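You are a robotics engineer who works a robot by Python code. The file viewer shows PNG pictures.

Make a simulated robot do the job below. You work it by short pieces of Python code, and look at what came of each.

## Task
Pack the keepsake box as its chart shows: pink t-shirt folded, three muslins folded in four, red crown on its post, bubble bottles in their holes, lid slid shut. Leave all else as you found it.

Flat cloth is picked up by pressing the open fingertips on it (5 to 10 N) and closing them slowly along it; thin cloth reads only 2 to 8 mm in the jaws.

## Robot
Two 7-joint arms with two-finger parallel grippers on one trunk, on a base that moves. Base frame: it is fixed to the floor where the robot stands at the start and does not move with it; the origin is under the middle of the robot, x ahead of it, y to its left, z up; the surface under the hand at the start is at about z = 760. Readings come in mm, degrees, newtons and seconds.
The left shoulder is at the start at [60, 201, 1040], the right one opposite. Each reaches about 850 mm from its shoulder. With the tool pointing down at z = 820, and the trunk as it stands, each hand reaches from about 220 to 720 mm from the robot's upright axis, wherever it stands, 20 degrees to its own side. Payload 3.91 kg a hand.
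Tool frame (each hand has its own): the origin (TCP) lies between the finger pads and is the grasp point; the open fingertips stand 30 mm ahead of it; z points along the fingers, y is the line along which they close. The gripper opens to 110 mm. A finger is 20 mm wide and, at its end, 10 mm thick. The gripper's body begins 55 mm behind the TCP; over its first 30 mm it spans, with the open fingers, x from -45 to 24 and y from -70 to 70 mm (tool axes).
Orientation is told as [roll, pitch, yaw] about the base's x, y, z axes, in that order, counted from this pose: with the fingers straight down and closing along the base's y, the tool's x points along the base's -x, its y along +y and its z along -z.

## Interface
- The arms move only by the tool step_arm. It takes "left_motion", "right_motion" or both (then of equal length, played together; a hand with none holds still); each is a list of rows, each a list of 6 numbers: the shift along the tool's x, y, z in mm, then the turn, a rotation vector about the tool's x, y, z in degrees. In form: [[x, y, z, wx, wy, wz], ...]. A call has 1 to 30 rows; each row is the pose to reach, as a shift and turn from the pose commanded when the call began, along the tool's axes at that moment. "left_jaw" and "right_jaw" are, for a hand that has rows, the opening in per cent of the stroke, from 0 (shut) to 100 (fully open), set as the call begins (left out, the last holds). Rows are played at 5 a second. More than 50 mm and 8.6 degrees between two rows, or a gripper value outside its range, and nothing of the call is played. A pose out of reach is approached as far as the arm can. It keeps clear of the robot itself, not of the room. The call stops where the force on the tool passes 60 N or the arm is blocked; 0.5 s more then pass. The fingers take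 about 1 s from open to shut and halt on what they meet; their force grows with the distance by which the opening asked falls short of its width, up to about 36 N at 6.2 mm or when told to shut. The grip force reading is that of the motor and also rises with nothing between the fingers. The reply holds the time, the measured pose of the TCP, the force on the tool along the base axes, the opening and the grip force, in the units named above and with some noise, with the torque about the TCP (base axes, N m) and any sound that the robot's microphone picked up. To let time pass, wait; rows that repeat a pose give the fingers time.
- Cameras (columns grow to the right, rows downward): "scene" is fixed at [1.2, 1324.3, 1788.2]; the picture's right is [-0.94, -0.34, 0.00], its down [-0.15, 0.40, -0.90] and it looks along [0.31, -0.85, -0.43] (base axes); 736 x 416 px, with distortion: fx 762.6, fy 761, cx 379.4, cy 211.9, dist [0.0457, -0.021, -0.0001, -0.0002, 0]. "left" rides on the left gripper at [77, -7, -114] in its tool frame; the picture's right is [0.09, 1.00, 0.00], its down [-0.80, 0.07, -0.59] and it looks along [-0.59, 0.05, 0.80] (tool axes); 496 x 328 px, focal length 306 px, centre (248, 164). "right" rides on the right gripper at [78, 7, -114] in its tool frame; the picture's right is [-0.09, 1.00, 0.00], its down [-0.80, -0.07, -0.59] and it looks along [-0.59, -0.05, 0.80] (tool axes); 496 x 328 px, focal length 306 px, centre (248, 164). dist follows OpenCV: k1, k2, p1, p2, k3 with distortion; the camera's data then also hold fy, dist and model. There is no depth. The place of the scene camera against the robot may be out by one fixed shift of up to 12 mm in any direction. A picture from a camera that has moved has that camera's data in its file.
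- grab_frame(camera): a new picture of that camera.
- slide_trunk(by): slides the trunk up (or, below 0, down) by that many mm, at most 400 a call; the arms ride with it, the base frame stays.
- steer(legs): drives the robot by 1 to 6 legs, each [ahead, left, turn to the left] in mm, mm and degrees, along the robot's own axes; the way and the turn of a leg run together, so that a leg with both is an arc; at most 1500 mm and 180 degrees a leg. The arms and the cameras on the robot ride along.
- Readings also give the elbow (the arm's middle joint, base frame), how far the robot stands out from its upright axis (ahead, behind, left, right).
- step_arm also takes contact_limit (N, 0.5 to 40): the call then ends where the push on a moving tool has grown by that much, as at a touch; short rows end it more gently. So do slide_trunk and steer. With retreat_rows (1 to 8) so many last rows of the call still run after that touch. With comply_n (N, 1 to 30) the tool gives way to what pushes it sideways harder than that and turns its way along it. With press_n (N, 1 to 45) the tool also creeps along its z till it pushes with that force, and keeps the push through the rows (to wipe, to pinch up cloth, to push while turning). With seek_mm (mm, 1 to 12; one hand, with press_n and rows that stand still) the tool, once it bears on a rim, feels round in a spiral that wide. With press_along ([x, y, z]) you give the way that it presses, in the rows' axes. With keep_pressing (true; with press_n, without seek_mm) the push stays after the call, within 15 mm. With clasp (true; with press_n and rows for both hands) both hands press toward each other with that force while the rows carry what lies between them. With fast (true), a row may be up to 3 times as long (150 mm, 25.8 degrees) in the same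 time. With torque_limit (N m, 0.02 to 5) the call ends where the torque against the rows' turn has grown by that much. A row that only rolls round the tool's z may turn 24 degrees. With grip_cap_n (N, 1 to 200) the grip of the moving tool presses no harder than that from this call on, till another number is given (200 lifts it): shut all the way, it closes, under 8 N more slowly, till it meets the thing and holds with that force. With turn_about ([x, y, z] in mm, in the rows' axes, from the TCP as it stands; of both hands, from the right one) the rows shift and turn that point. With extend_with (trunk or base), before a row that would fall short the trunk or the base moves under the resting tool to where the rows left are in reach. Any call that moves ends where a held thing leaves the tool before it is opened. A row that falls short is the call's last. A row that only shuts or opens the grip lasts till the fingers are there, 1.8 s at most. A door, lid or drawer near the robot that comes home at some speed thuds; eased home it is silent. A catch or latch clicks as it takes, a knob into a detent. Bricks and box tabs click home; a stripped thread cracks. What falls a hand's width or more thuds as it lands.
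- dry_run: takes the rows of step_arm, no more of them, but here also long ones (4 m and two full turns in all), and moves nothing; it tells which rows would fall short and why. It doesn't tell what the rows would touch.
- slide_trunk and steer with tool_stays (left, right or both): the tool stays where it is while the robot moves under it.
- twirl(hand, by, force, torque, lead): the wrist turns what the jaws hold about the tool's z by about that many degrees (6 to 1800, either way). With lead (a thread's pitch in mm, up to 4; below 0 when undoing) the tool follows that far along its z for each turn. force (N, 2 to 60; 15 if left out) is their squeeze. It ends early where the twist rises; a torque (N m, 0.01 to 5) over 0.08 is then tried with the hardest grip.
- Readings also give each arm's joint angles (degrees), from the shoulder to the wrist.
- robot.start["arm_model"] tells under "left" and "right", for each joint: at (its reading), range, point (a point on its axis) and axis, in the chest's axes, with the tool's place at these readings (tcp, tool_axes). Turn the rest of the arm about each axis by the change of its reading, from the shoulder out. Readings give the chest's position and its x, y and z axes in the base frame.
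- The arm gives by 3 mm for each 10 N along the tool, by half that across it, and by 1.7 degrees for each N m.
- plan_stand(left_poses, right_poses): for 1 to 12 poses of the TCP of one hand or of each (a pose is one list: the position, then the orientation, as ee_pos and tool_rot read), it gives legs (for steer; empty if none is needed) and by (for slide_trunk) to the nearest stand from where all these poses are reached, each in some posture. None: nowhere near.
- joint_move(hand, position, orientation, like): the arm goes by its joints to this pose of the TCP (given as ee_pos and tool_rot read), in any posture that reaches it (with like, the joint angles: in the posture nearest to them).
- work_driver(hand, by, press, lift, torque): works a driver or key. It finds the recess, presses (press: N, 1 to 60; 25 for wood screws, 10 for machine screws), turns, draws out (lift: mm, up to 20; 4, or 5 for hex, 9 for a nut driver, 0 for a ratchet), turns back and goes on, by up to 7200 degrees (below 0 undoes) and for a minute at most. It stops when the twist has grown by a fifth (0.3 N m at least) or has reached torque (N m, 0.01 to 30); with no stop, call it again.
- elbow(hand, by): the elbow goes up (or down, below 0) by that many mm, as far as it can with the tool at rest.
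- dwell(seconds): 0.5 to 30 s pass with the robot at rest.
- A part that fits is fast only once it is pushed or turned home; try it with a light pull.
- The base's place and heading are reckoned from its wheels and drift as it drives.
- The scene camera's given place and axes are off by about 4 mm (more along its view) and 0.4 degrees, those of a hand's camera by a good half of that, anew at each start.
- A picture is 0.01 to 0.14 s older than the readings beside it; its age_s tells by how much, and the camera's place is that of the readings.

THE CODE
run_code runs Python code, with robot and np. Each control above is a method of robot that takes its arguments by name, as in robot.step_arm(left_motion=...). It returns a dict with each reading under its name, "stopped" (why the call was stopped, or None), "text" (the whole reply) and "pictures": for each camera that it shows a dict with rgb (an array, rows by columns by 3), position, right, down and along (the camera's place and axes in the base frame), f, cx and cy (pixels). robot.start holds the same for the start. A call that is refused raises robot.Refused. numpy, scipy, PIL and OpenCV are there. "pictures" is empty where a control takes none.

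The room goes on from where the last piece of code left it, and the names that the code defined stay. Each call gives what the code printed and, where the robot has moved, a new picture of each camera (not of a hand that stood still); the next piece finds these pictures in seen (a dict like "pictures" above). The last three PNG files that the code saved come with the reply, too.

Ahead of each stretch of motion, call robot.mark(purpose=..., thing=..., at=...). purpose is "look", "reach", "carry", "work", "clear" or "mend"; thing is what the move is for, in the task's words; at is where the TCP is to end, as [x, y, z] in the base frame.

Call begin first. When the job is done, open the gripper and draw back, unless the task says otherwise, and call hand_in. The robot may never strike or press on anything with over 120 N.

Request:
begin()

```text
The code runs in /workdir/runs/start0.
clock: 0.0
left_ee_pos: [371.4, 49.0, 1287.0]
left_tool_rot: [0.1, -0.1, -0.1]
left_contact_force: [0.0, 0.0, 0.0]
left_torque: [0.0, 0.0, 0.0]
left_grip_width: 110.2
left_grasp_force: 0.1
left_joint angles: [-43.5, 24.2, -3.6, 55.4, -14.5, 113.6, 35.9]
left_elbow: [161.0, 216.9, 1363.0]
right_ee_pos: [357.6, -263.8, 1265.0]
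right_tool_rot: [-0.2, -0.3, -0.1]
right_contact_force: [0.0, 0.0, 0.0]
right_torque: [0.0, 0.0, 0.0]
right_grip_width: 110.2
right_grasp_force: 0.0
right_joint angles: [-17.6, 5.0, -2.5, 70.1, -20.4, 109.8, 9.1]
right_elbow: [88.0, -309.0, 1360.0]
trunk travel left (down, up): [-484.0, 106.0]
robot x, y, heading: [0.0, 1.4, -0.1]
stands out: [420.0, 290.0, 300.0, 380.0]
chest position: [-15.8, -0.5, 1042.4]
chest axes: [[0.9999, 0.0, 0.0152], [0.0, 1.0, 0.0005], [-0.0152, -0.0005, 0.9999]]
at 0 s; pictures: scene, right, left
```

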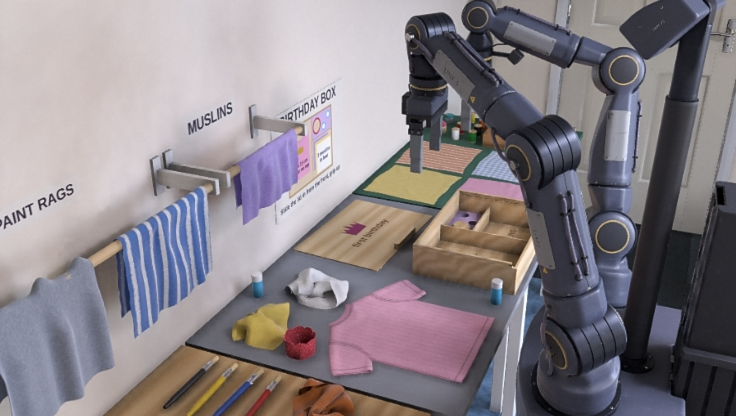

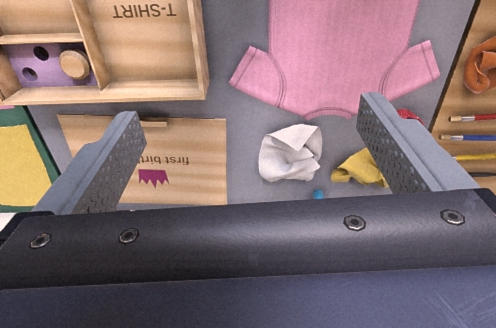

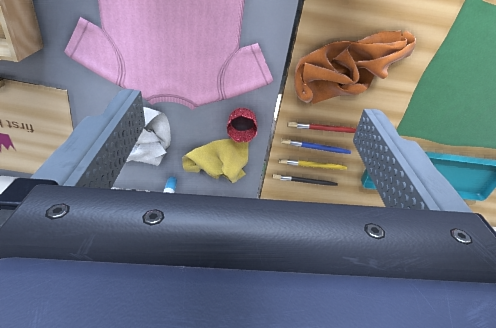

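```python
from PIL import Image
import cv2, os
print(robot.start.keys())
P=robot.start['pictures']
for k,p in P.items():
    print(k,{a:(b if a!='rgb' else b.shape) for a,b in p.items()})
print(robot.start['arm_model'])
def up(p,name,box=None,s=3):
    im=Image.fromarray(p['rgb'] if isinstance(p,dict) else p)
    if box: im=im.crop(box)
    im=im.resize((int(im.width*s),int(im.height*s)),Image.LANCZOS); im.save(name)
up(P['scene'],'a.png',(250,60,420,240),6)
up(P['scene'],'b.png',(180,160,560,416),4)
up(P['right'],'c.png',None,3)
print(os.listdir('.'))
```

```text
dict_keys(['stopped', 'text', 'clock', 'left_ee_pos', 'left_tool_rot', 'left_contact_force', 'left_torque', 'left_grip_width', 'left_grasp_force', 'left_joint angles', 'left_elbow', 'right_ee_pos', 'right_tool_rot', 'right_contact_force', 'right_torque', 'right_grip_width', 'right_grasp_force', 'right_joint angles', 'right_elbow', 'trunk travel left (down, up)', 'robot x, y, heading', 'stands out', 'chest position', 'chest axes', 'pictures', 'arm_model'])
scene {'position': array([1.2000e+00, 1.3243e+03, 1.7882e+03]), 'right': array([-0.9404, -0.3399,  0.    ]), 'down': array([-0.1451,  0.4015, -0.9043]), 'along': array([ 0.3074, -0.8504, -0.4269]), 'f': 762.6, 'cx': 379.4, 'cy': 211.9, 'fy': 761.0, 'dist': array([ 0.0457, -0.021 , -0.0001, -0.0002,  0.    ]), 'model': 'radial', 'age_s': 0.039, 'rgb': (416, 736, 3)}
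right {'position': array([ 278.7, -257.6, 1378.6]), 'right': array([ 0.0907,  0.9959, -0.0028]), 'down': array([ 0.7981, -0.071 ,  0.5984]), 'along': array([ 0.5957, -0.0565, -0.8013]), 'f': 305.9, 'cx': 248.0, 'cy': 164.0, 'age_s': 0.019, 'rgb': (328, 496, 3)}
left {'position': array([ 293.5,   42.4, 1400.8]), 'right': array([-0.0858,  0.9963,  0.0017]), 'down': array([0.8006, 0.0679, 0.5954]), 'along': array([ 0.593 ,  0.0524, -0.8034]), 'f': 305.9, 'cx': 248.0, 'cy': 164.0, 'age_s': 0.04, 'rgb': (328, 496, 3)}
{'left': {'at': [-43.5, 24.21, -3.56, 55.43, -14.48, 113.55, 35.89], 'range': [[-129.0, 129.0], [-84.0, 118.0], [-147.0, 147.0], [2.0, 152.0], [-164.0, 164.0], [-115.0, 115.0], [-172.0, 172.0]], 'point': [[73.5, 146.7, -154.6], [75.8, 201.9, -3.4], [107.4, 206.8, 92.8], [181.2, 218.2, 317.3], [256.4, 164.5, 355.0], [416.3, 50.3, 435.1], [414.3, 50.3, 365.2]], 'axis': [[0.0143, 0.3434, 0.9391], [0.6846, 0.6812, -0.2595], [-0.3119, -0.0481, -0.9489], [0.6423, 0.7253, -0.2479], [-0.7535, 0.5382, -0.3777], [0.5868, 0.8096, -0.017], [0.0292, -0.0002, 0.9996]], 'slides': [False, False, False, False, False, False, False], 'tcp': [410.3, 50.3, 230.2], 'tool_axes': [[-0.9996, 0.001, 0.0292], [0.0011, 1.0, 0.0002], [-0.0292, 0.0002, -0.9996]]}, 'right': {'at': [-17.57, 4.98, -2.5, 70.06, -20.44, 109.85, 9.09], 'range': [[-129.0, 129.0], [-84.0, 118.0], [-147.0, 147.0], [2.0, 152.0], [-164.0, 164.0], [-115.0, 115.0], [-172.0, 172.0]], 'point': [[73.5, -145.8, -154.4], [75.8, -200.9, -3.2], [85.6, -233.0, 92.5], [108.6, -307.8, 315.7], [202.2, -293.0, 347.2], [401.1, -261.5, 413.9], [399.3, -261.8, 343.9]], 'axis': [[-0.0143, 0.3424, -0.9395], [-0.2968, 0.8957, 0.331], [0.0972, -0.3165, 0.9436], [-0.2551, 0.9085, 0.331], [0.9375, 0.1486, 0.3147], [-0.1564, 0.9877, -0.0006],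 [-0.0258, -0.0046, -0.9997]], 'slides': [False, False, False, False, False, False, False], 'tcp': [395.8, -262.4, 209.0], 'tool_axes': [[-0.9997, 0.0017, 0.0258], [0.0016, 1.0, -0.0047], [-0.0258, -0.0046, -0.9997]]}}
['now.json', '.link', '.new', 'a.png', '.mark', 'c.png', '.shown', 'printed.txt', 'pics', 'b.png']
at 0 s; pictures: a.png, b.png, c.png
```

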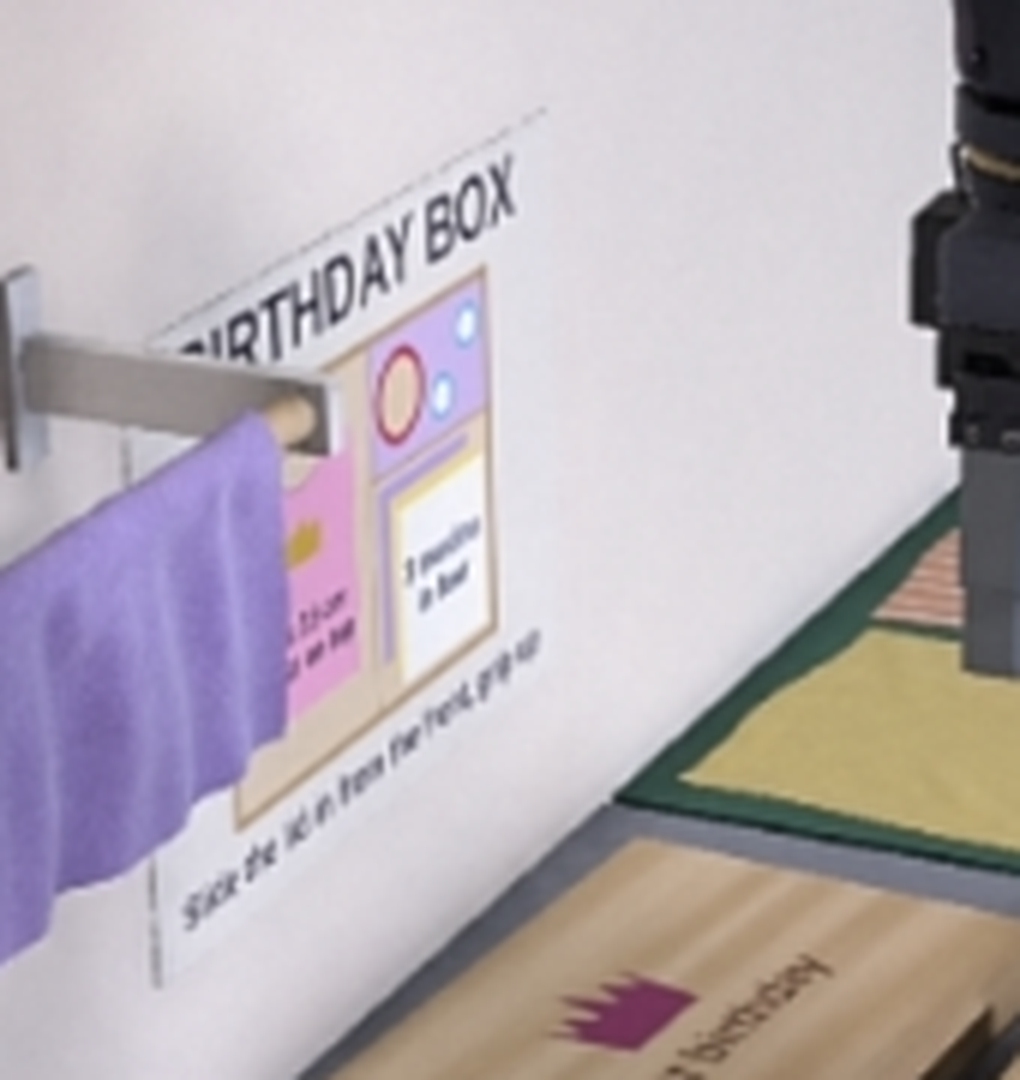

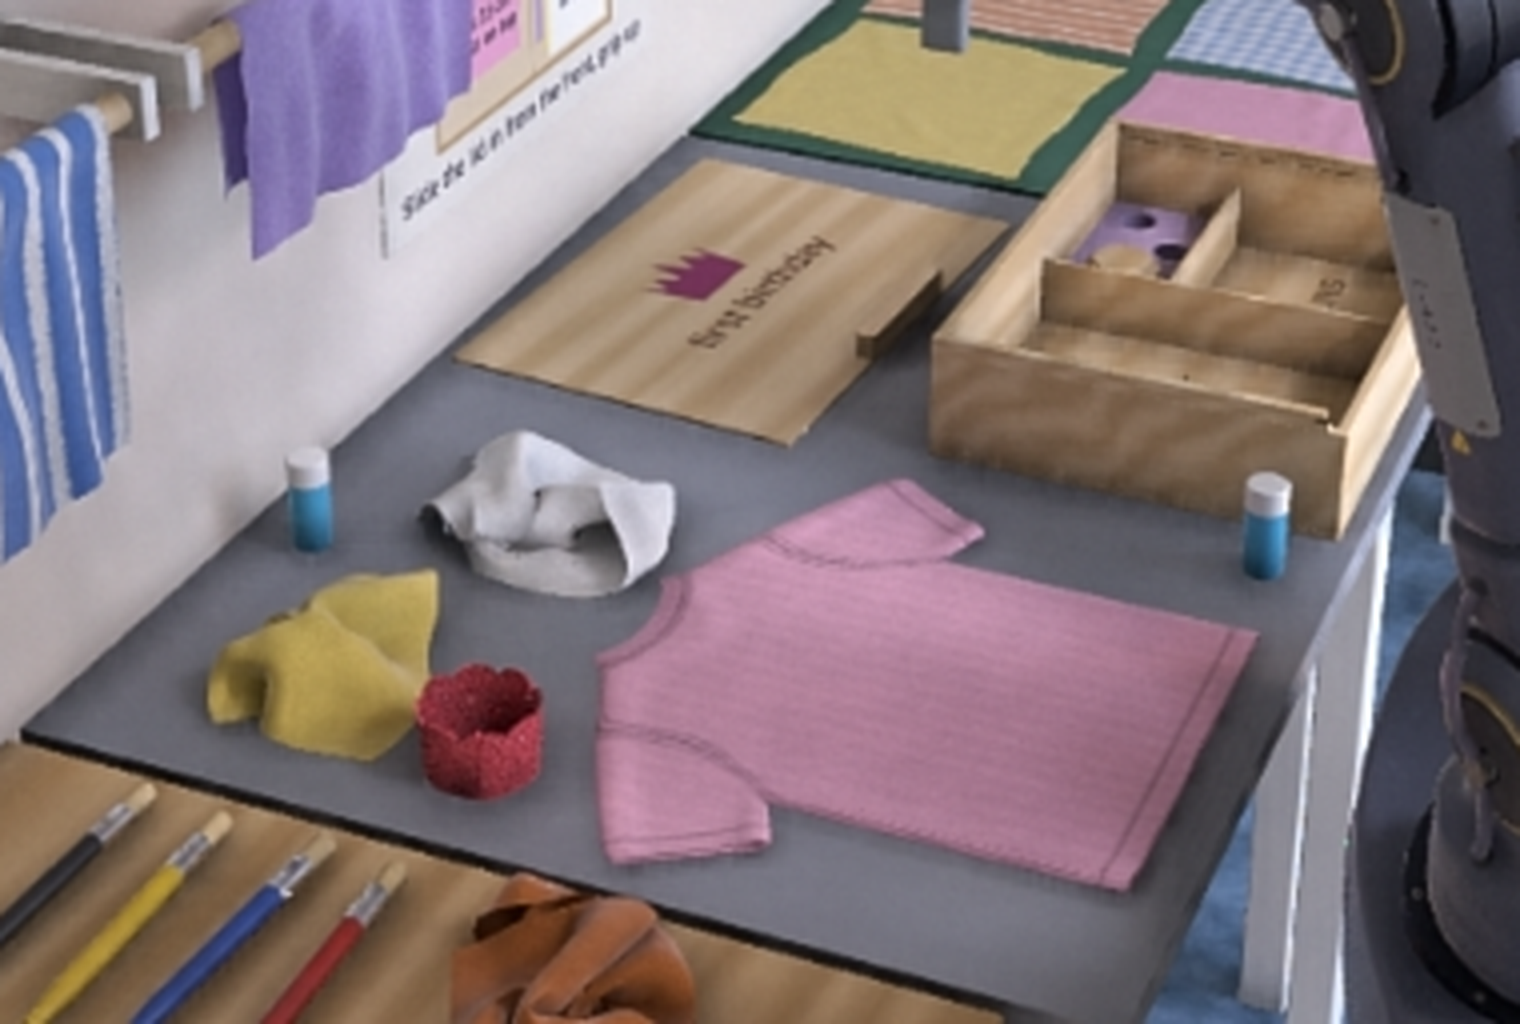

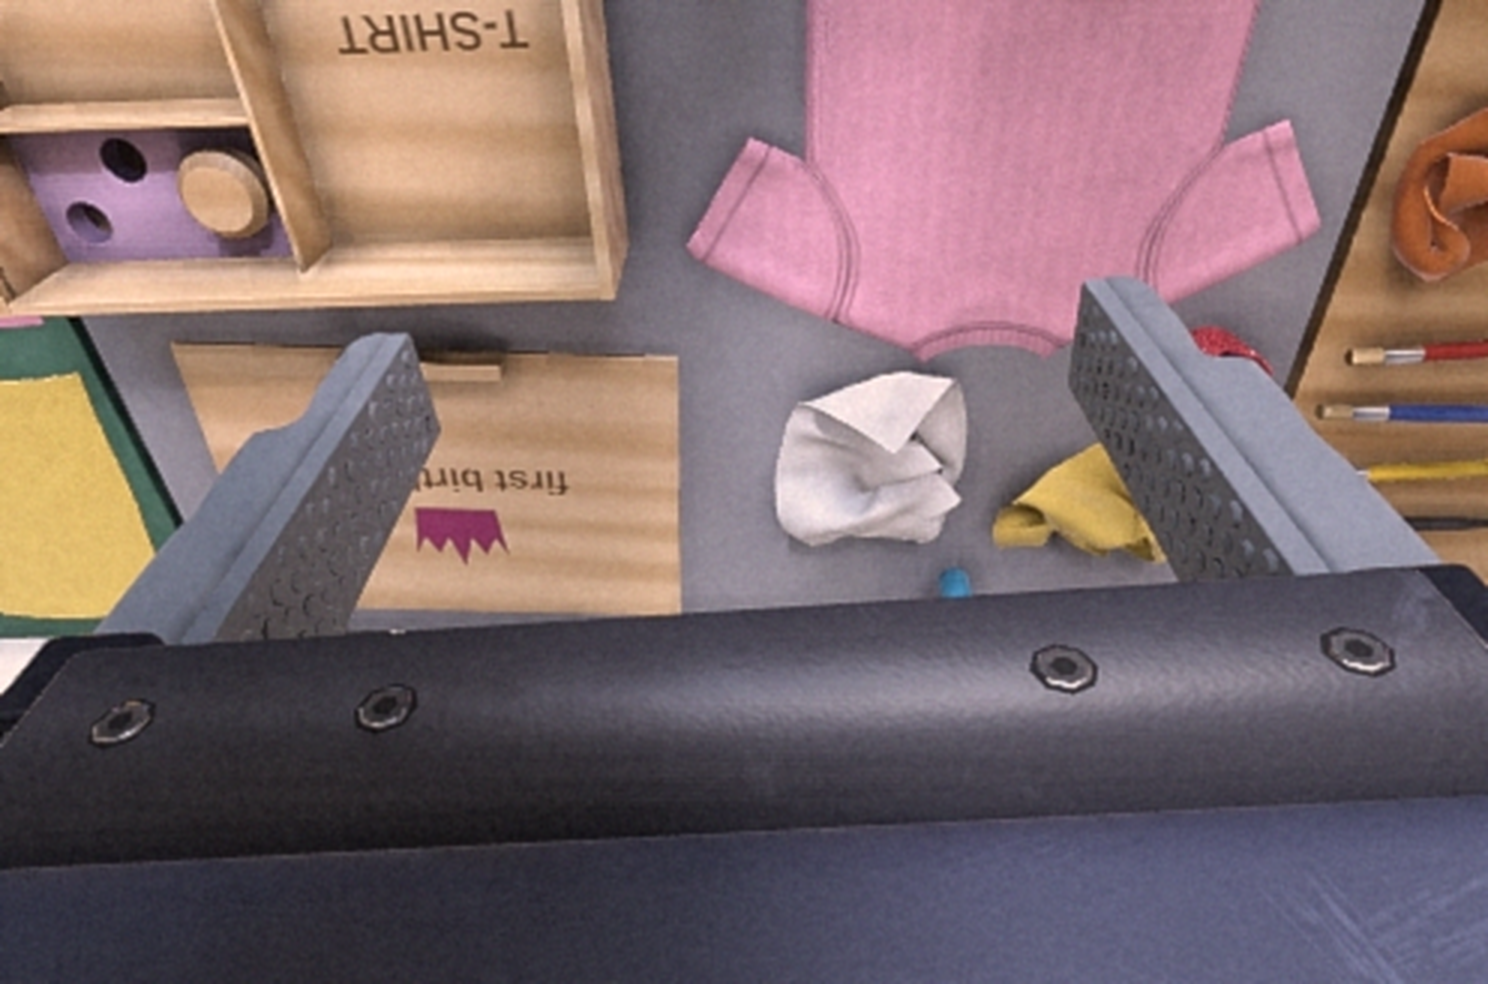

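```python
from scipy.spatial.transform import Rotation as Rot
from PIL import ImageDraw
np.set_printoptions(precision=1,suppress=True,linewidth=160)
def ray(p,u,v):
    fy=p.get('fy',p['f'])
    if 'dist' in p:
        K=np.array([[p['f'],0,p['cx']],[0,fy,p['cy']],[0,0,1]])
        x,y=cv2.undistortPoints(np.array([[[u,v]]],float),K,np.array(p['dist']))[0,0]
    else: x,y=(u-p['cx'])/p['f'],(v-p['cy'])/fy
    d=x*np.array(p['right'])+y*np.array(p['down'])+np.array(p['along'])
    return np.array(p['position'],float),d/np.linalg.norm(d)
def onz(p,u,v,z=760):
    o,d=ray(p,u,v); return o+d*(z-o[2])/d[2]
def onx(p,u,v,x):
    o,d=ray(p,u,v); return o+d*(x-o[0])/d[0]
def proj(p,X):
    X=np.asarray(X,float)-p['position']
    zc=X@p['along']; x=X@p['right']/zc; y=X@p['down']/zc
    if 'dist' in p:
        k1,k2,p1,p2,k3=p['dist']; r2=x*x+y*y; s=1+k1*r2+k2*r2*r2+k3*r2**3
        x,y=x*s+2*p1*x*y+p2*(r2+2*x*x),y*s+p1*(r2+2*y*y)+2*p2*x*y
    return np.stack([p['f']*x+p['cx'],p.get('fy',p['f'])*y+p['cy']],-1)
def tri(*obs):
    A=np.zeros((3,3));b=np.zeros(3);R=[]
    for p,u,v in obs:
        o,d=ray(p,u,v);M=np.eye(3)-np.outer(d,d);A+=M;b+=M@o;R.append((o,M))
    X=np.linalg.solve(A,b)
    return X,[round(float(np.linalg.norm(M@(X-o))),1) for o,M in R]
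def ortho(p,name,xr=(200,850),yr=(-750,250),z=760,s=1.5,grid=50,pts=None,ret=False):
    # picture: up=+x, left=+y
    H=int((xr[1]-xr[0])*s);W=int((yr[1]-yr[0])*s)
    xs=xr[1]-(np.arange(H)+.5)/s; ys=yr[1]-(np.arange(W)+.5)/s
    X=np.stack([np.repeat(xs[:,None],W,1),np.repeat(ys[None],H,0),np.full((H,W),z)],-1)
    uv=proj(p,X).astype(np.float32)
    uv[((X-p['position'])@p['along'])<=0]=-10
    im=cv2.remap(p['rgb'],uv[...,0],uv[...,1],cv2.INTER_CUBIC)
    if ret: return im
    im=Image.fromarray(im);d=ImageDraw.Draw(im,'RGBA')
    if grid:
        for x in range(int(np.ceil(xr[0]/grid))*grid,int(xr[1])+1,grid):
            r=(xr[1]-x)*s;d.line([(0,r),(W,r)],fill=(0,255,255,70));d.text((2,r),str(x),fill=(255,255,0,255))
        for y in range(int(np.ceil(yr[0]/grid))*grid,int(yr[1])+1,grid):
            c=(yr[1]-y)*s;d.line([(c,0),(c,H)],fill=(0,255,255,70));d.text((c+2,2),str(y),fill=(255,255,0,255))
    if pts is not None:
        for q in pts:
            c=(yr[1]-q[1])*s;r=(xr[1]-q[0])*s;d.ellipse([c-3,r-3,c+3,r+3],outline=(255,0,0,255))
    im.save(name)
ortho(P['scene'],'a.png');ortho(P['right'],'b.png');ortho(P['left'],'c.png')
```

```text
at 0 s; pictures: a.png, b.png, c.png
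```

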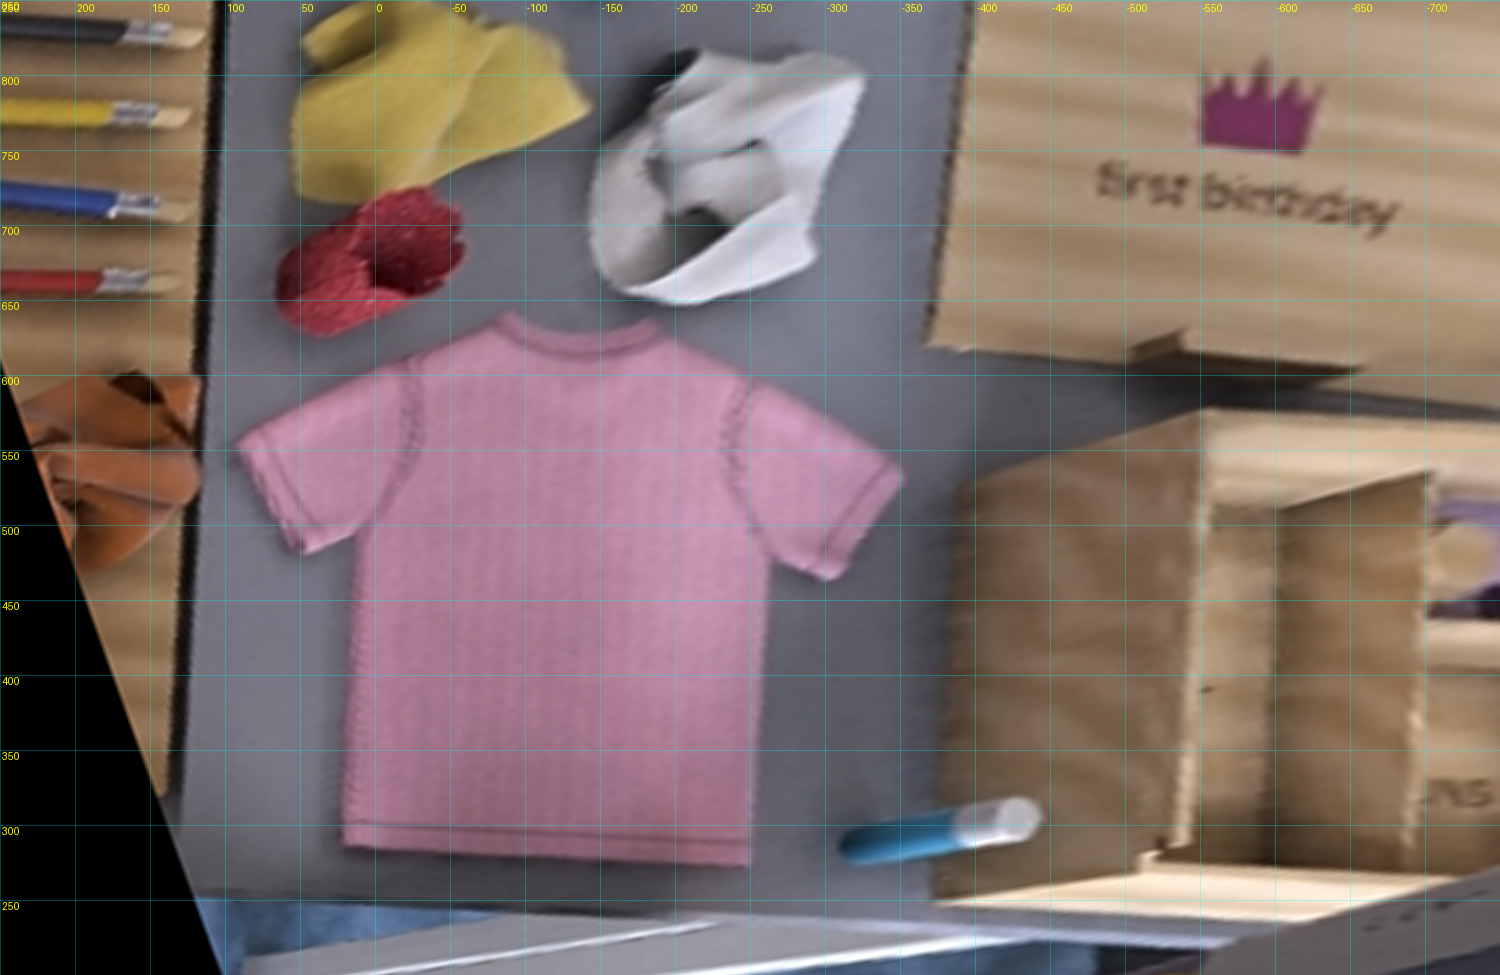

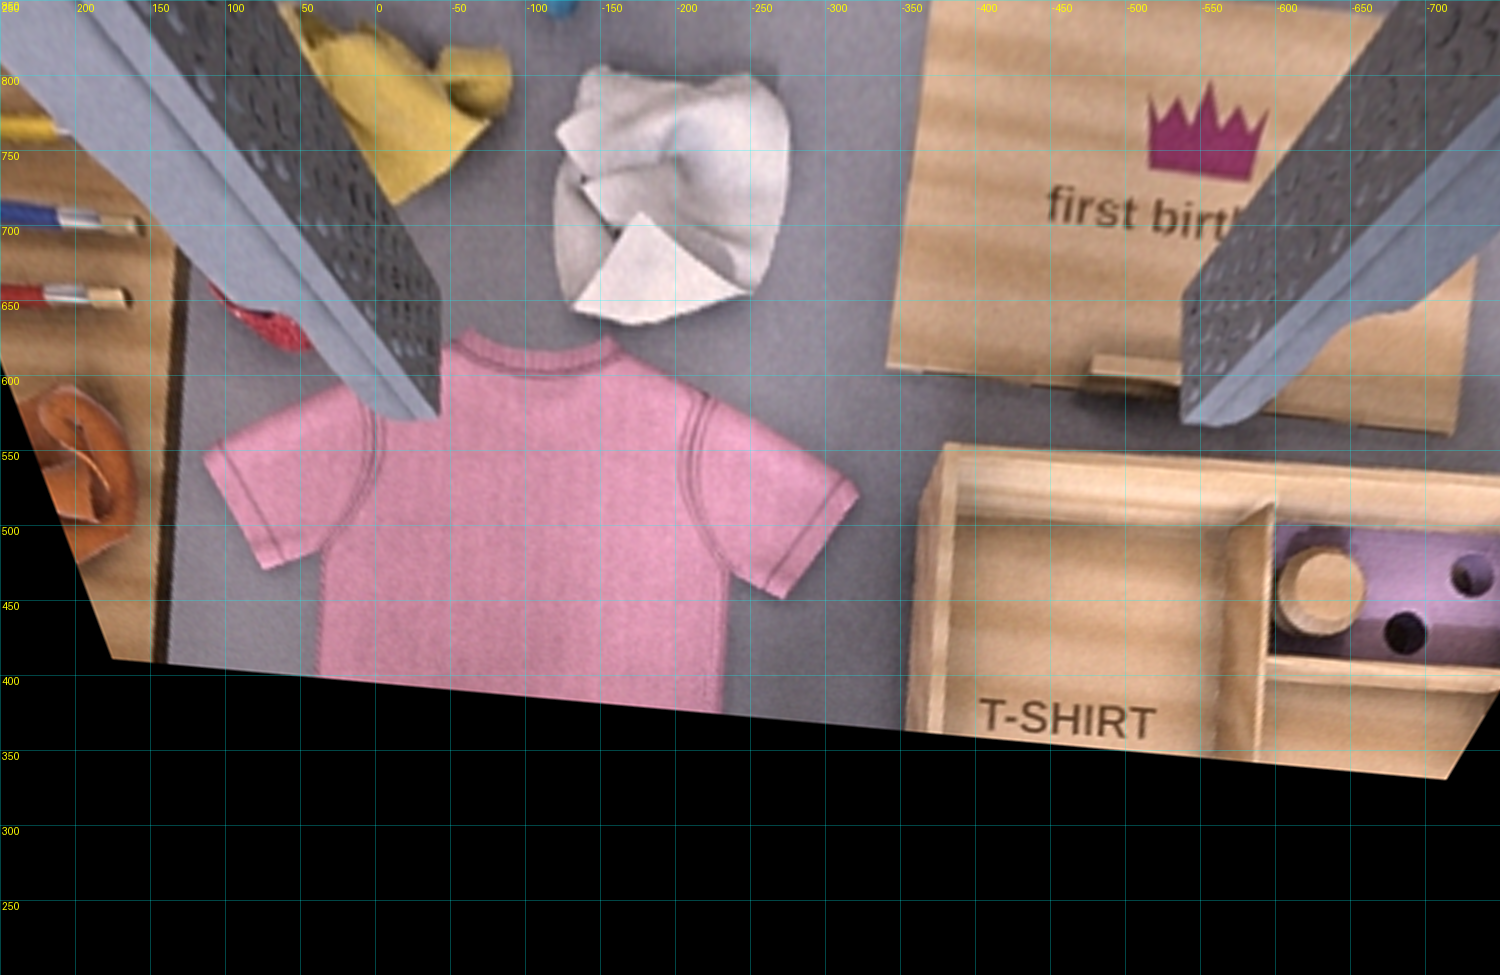

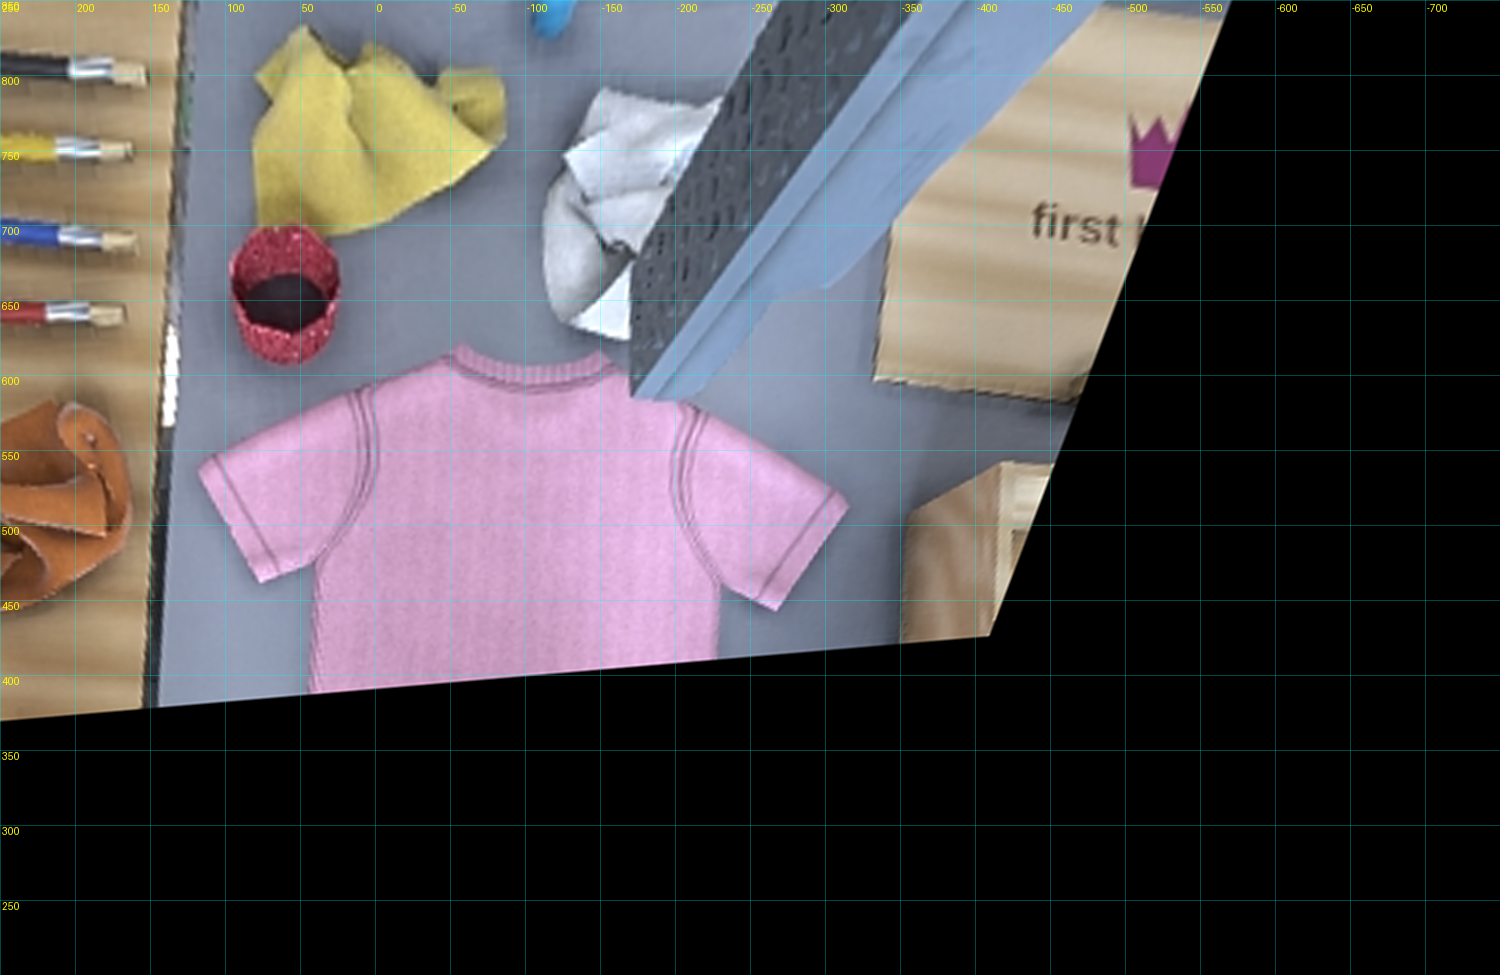

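```python
def grab(cam,n=1):
    ps=[robot.grab_frame(camera=cam)['pictures'][cam] for i in range(n)]
    p=dict(ps[-1]); p['rgb']=np.mean([q['rgb'].astype(float) for q in ps],0).round().astype(np.uint8); return p
S0=grab('scene',12)
for uv in [(186,343),(352,193),(250,285)]: print(onz(S0,*uv))
for uv in [(276,224),(276,118),(341,78),(341,176)]: print(onx(S0,*uv,880))
def wall(p,name,yr,zr,x0=890,slope=0.045,s=2):
    H=int((zr[1]-zr[0])*s);W=int((yr[1]-yr[0])*s)
    zs=zr[1]-(np.arange(H)+.5)/s; ys=yr[1]-(np.arange(W)+.5)/s
    Y=np.repeat(ys[None],H,0)
    X=np.stack([x0+slope*Y,Y,np.repeat(zs[:,None],W,1)],-1)
    uv=proj(p,X).astype(np.float32)
    Image.fromarray(cv2.remap(p['rgb'],uv[...,0],uv[...,1],cv2.INTER_LANCZOS4)).save(name)
wall(S0,'a.png',(-750,-100),(800,1250),x0=920)
up(S0,'b.png',(0,60,360,416),4)
```

```text
[919.8  95.4 760. ]
[ 877.7 -831.9  760. ]
[ 907.6 -185.8  760. ]
[ 880.  -297.2  891.6]
[ 880.  -333.7 1175.6]
[ 880.  -765.1 1168.6]
[ 880.  -747.   854.3]
at 0 s; pictures: a.png, b.png
```

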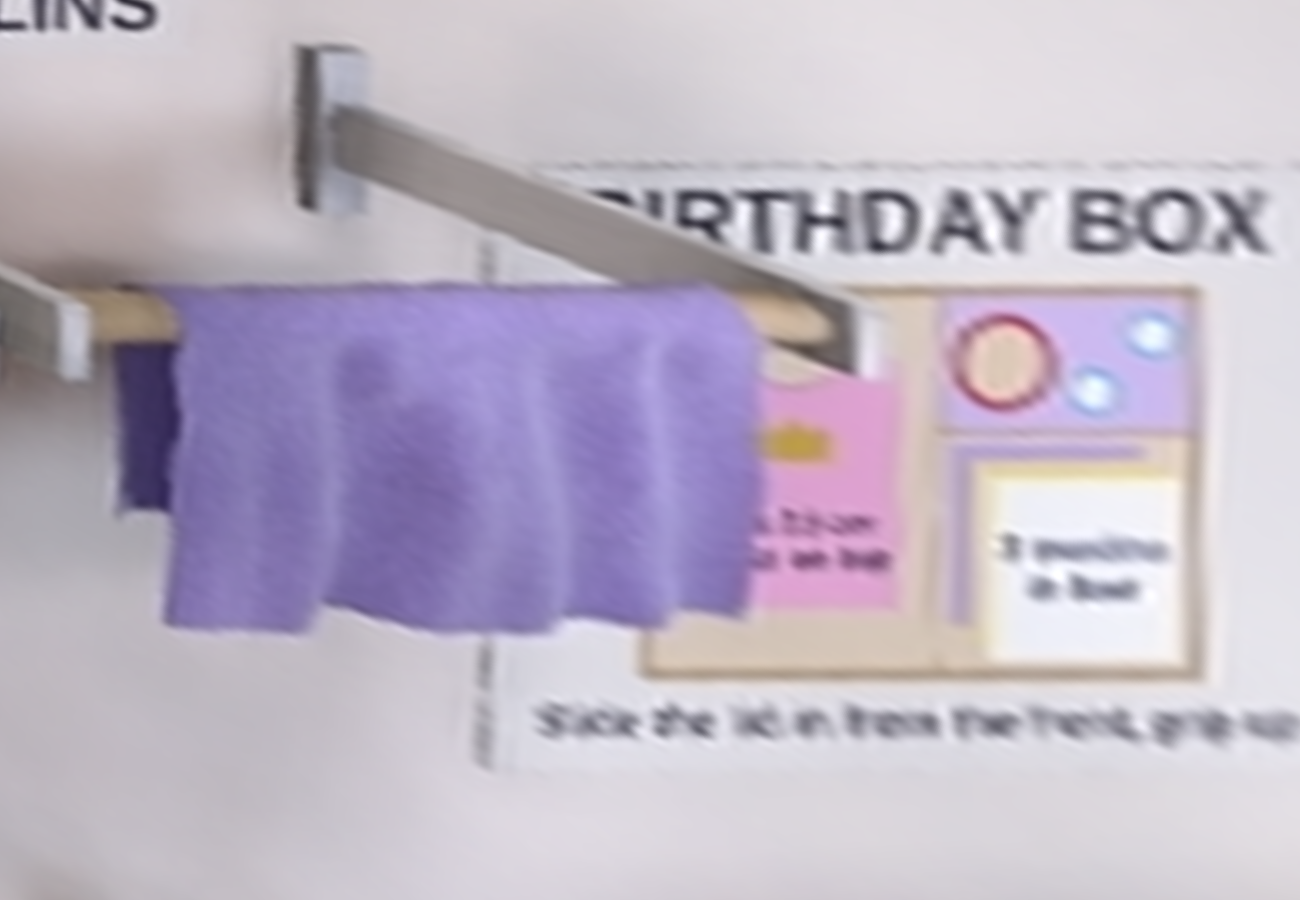

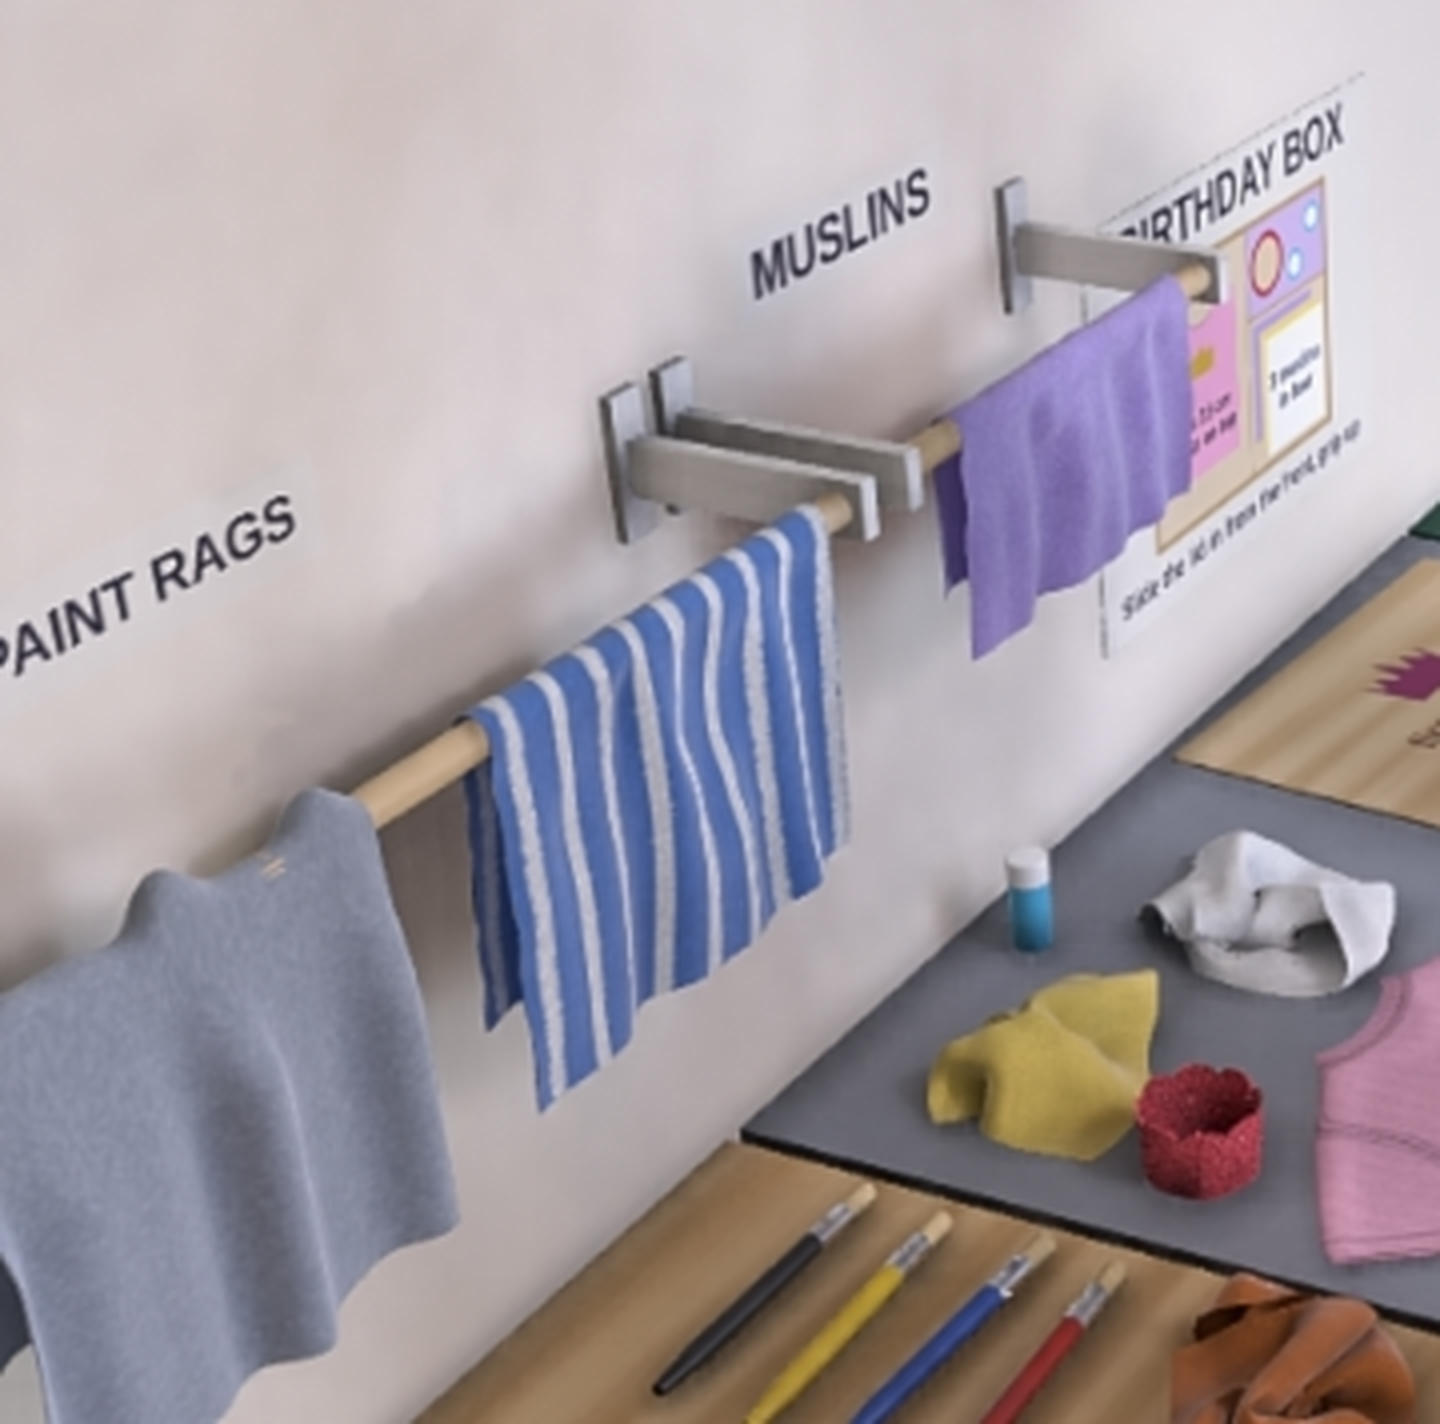

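```python
from scipy.spatial.transform import Slerp
R0=Rot.from_matrix(np.diag([-1.,1,-1]))
def ori(r=0,p=0,y=0): return Rot.from_euler('xyz',[r,p,y],degrees=True)*R0
def rpy(R): return (R*R0.inv()).as_euler('xyz',degrees=True)
ST=dict(robot.start)
def upd(r):
    global ST
    for k,v in r.items():
        if k!='pictures': ST[k]=v
    return r
def pose(h): return np.array(ST[h+'_ee_pos'],float),ori(*ST[h+'_tool_rot'])
CMD={h:pose(h) for h in ('left','right')}
def sync(h=None):
    for k in ([h] if h else ['left','right']): CMD[k]=pose(k)
def torows(h,poses):
    p0,Q0=CMD[h]
    return [list(map(float,np.r_[Q0.inv().apply(np.array(p,float)-p0),(Q0.inv()*Q).as_rotvec(degrees=True)])) for p,Q in poses]
def path(h,wps,n=None,v=40,w=7.0,ease=True,start=None):
    """poses through waypoints (pos,Rot or None); v mm/row, w deg/row at most"""
    p0,Q0=start if start is not None else CMD[h]; Ps=[np.array(p0,float)];Qs=[Q0]
    for p,Q in wps: Ps.append(np.array(p,float));Qs.append(Qs[-1] if Q is None else Q)
    d=[max(np.linalg.norm(Ps[i+1]-Ps[i])/v,np.degrees((Qs[i].inv()*Qs[i+1]).magnitude())/w,1e-3) for i in range(len(Ps)-1)]
    T=np.r_[0,np.cumsum(d)]
    if n is None: n=max(1,int(np.ceil(T[-1]+(1 if ease and T[-1]>1.5 else 0))))
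    if ease and n>=3:
        sp=np.ones(n);sp[0]=sp[-1]=0.5; s=np.cumsum(sp)/sp.sum()
    else: s=np.arange(1,n+1)/n
    t=np.clip(s*T[-1],0,T[-1]); sl=Slerp(T,Rot.concatenate(Qs)); Ps=np.array(Ps)
    return [(np.array([np.interp(x,T,Ps[:,k]) for k in range(3)]),sl(x)) for x in t]
def show(r):
    s='t=%.1f stop=%s'%(r['clock'],r['stopped'])
    for h in ('left','right'):
        if h+'_ee_pos' in r: s+='\n %s p=%s rot=%s F=%s w=%s g=%s'%(h[0],r[h+'_ee_pos'],r[h+'_tool_rot'],r[h+'_contact_force'],r[h+'_grip_width'],r[h+'_grasp_force'])
    extra=[l for l in r['text'].split('\n') if not l.startswith(('clock','left_ee','right_ee','left_tool','right_tool','left_contact','right_contact','left_torque','right_torque','left_grip','right_grip','left_grasp','right_grasp','left_joint','right_joint','left_elbow','right_elbow','trunk tr','robot x','stands out','chest'))]
    print(s,*extra,sep='\n  ')
def play(L=None,R=None,lj=None,rj=None,quiet=False,**kw):
    n=max(len(L or []),len(R or []))
    if L: L=list(L)+[L[-1]]*(n-len(L))
    if R: R=list(R)+[R[-1]]*(n-len(R))
    for i in range(0,n,30):
        a=dict(kw)
        if L:
            a['left_motion']=torows('left',L[i:i+30])
            if lj is not None and i==0: a['left_jaw']=float(lj)
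        if R:
            a['right_motion']=torows('right',R[i:i+30])
            if rj is not None and i==0: a['right_jaw']=float(rj)
        r=upd(robot.step_arm(**a))
        for h,S in (('left',L),('right',R)):
            if S:
                tgt=S[i:i+30][-1]
                if r['stopped'] or 'press_n' in kw or 'comply_n' in kw or np.linalg.norm(pose(h)[0]-tgt[0])>6: sync(h)
                else: CMD[h]=(np.array(tgt[0],float),tgt[1])
        if r['stopped']: break
    if not quiet: show(r)
    return r
def dry(L=None,R=None):
    a={}
    n=max(len(L or []),len(R or []))
    if L: L=list(L)+[L[-1]]*(n-len(L))
    if R: R=list(R)+[R[-1]]*(n-len(R))
    idx=list(range(n)) if n<=30 else [int(round(x)) for x in np.linspace(0,n-1,30)]
    if L:a['left_motion']=torows('left',[L[i] for i in idx])
    if R:a['right_motion']=torows('right',[R[i] for i in idx])
    r=robot.dry_run(**a); print(r['text']); return r
def mark(pu,th,at): robot.mark(purpose=pu,thing=th,at=[float(x) for x in at])
Rp=path('right',[((560,-410,1170),ori(0,-42,-10))])
dry(R=Rp)
mark('look','chart',(560,-410,1170))
r=play(R=Rp)
C=grab('right',8); up(C,'a.png',None,3)
```

```text
every row is in reach
t=2.8 stop=None
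 l p=[371.4, 49.2, 1286.7] rot=[0.1, -0.1, -0.1] F=[0.1, -0.3, 0.3] w=110.2 g=0.1
 r p=[561.6, -409.1, 1168.3] rot=[-0.3, -41.7, -9.7] F=[-0.1, 0.2, -0.1] w=110.2 g=0.1
  right joints allow a turn about the tool's z of: [220.0, -170.0]
at 3 s; pictures: scene, right, a.png
```

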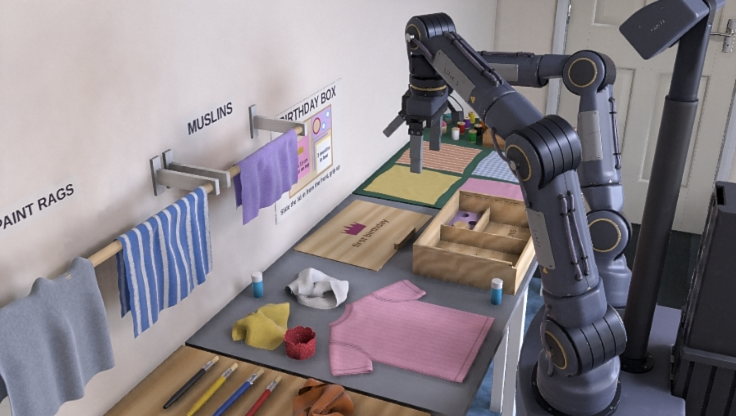

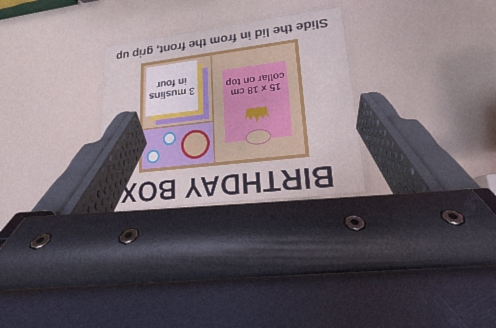

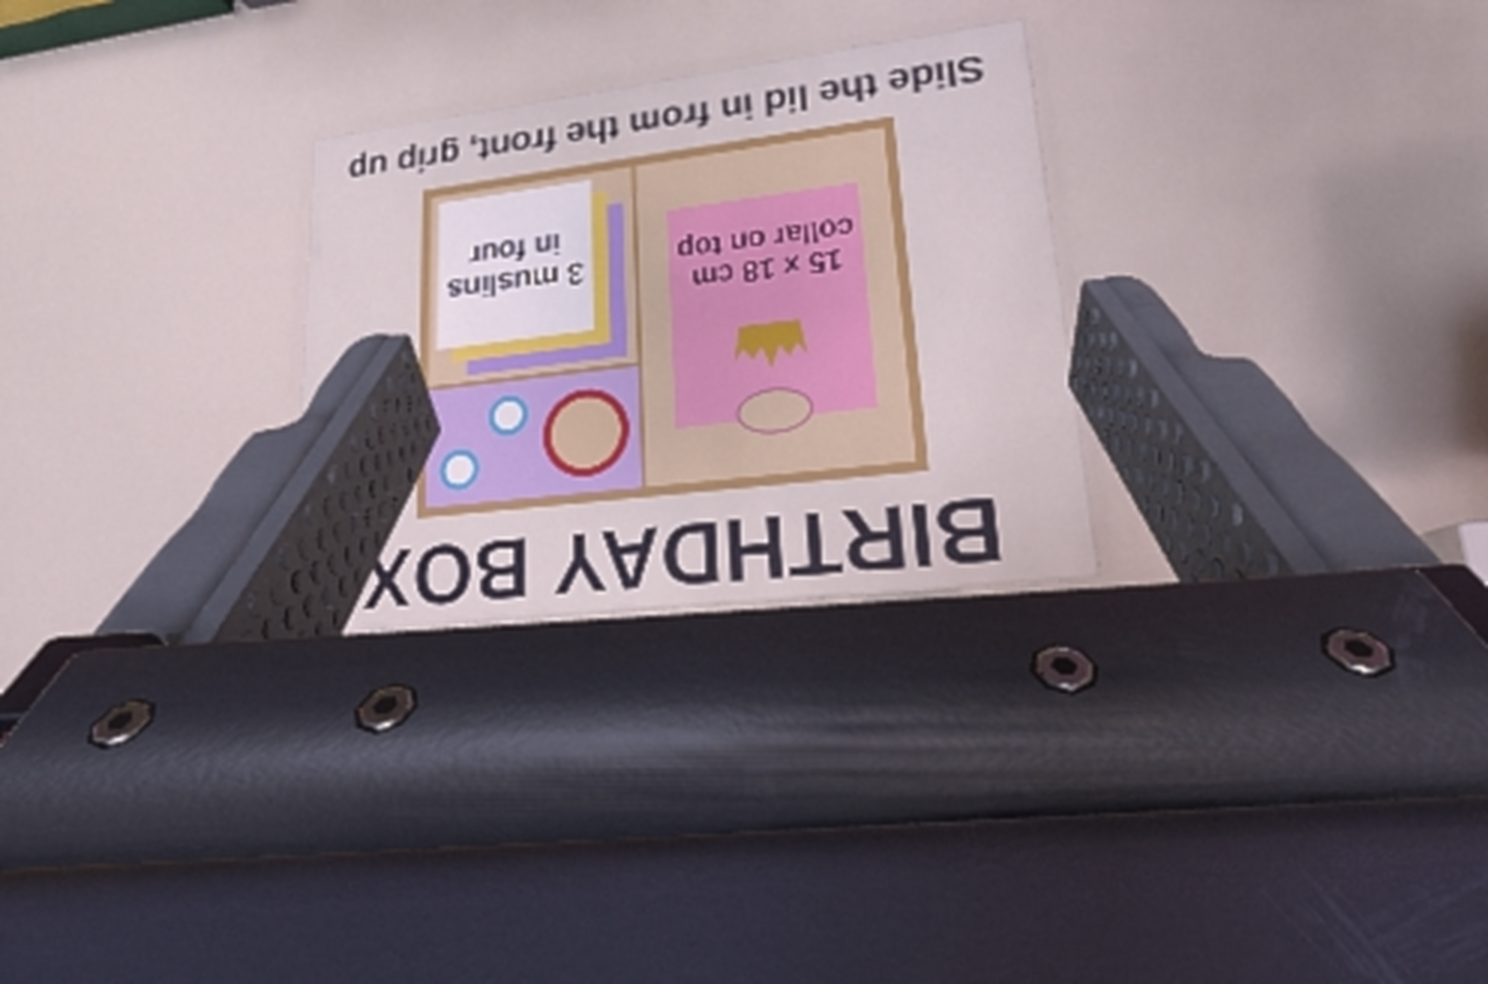

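```python
print(CMD['left'][0], CMD['right'][0])
up(np.ascontiguousarray(C['rgb'][::-1,::-1]),'a.png',(140,110,410,328),4)
Lp=path('left',[((500,110,1130),ori(0,0,-35)),((505,100,900),ori(0,0,-62))])
Rp=path('right',[((380,-260,1080),ori(0,-10,30)),((305,20,900),ori(0,0,87))])
print(len(Lp),len(Rp))
dry(L=Lp,R=Rp)
```

```text
[ 371.4   49.  1287. ] [ 560. -410. 1170.]
13 17
every row is in reach
at 3 s; pictures: scene, a.png
```

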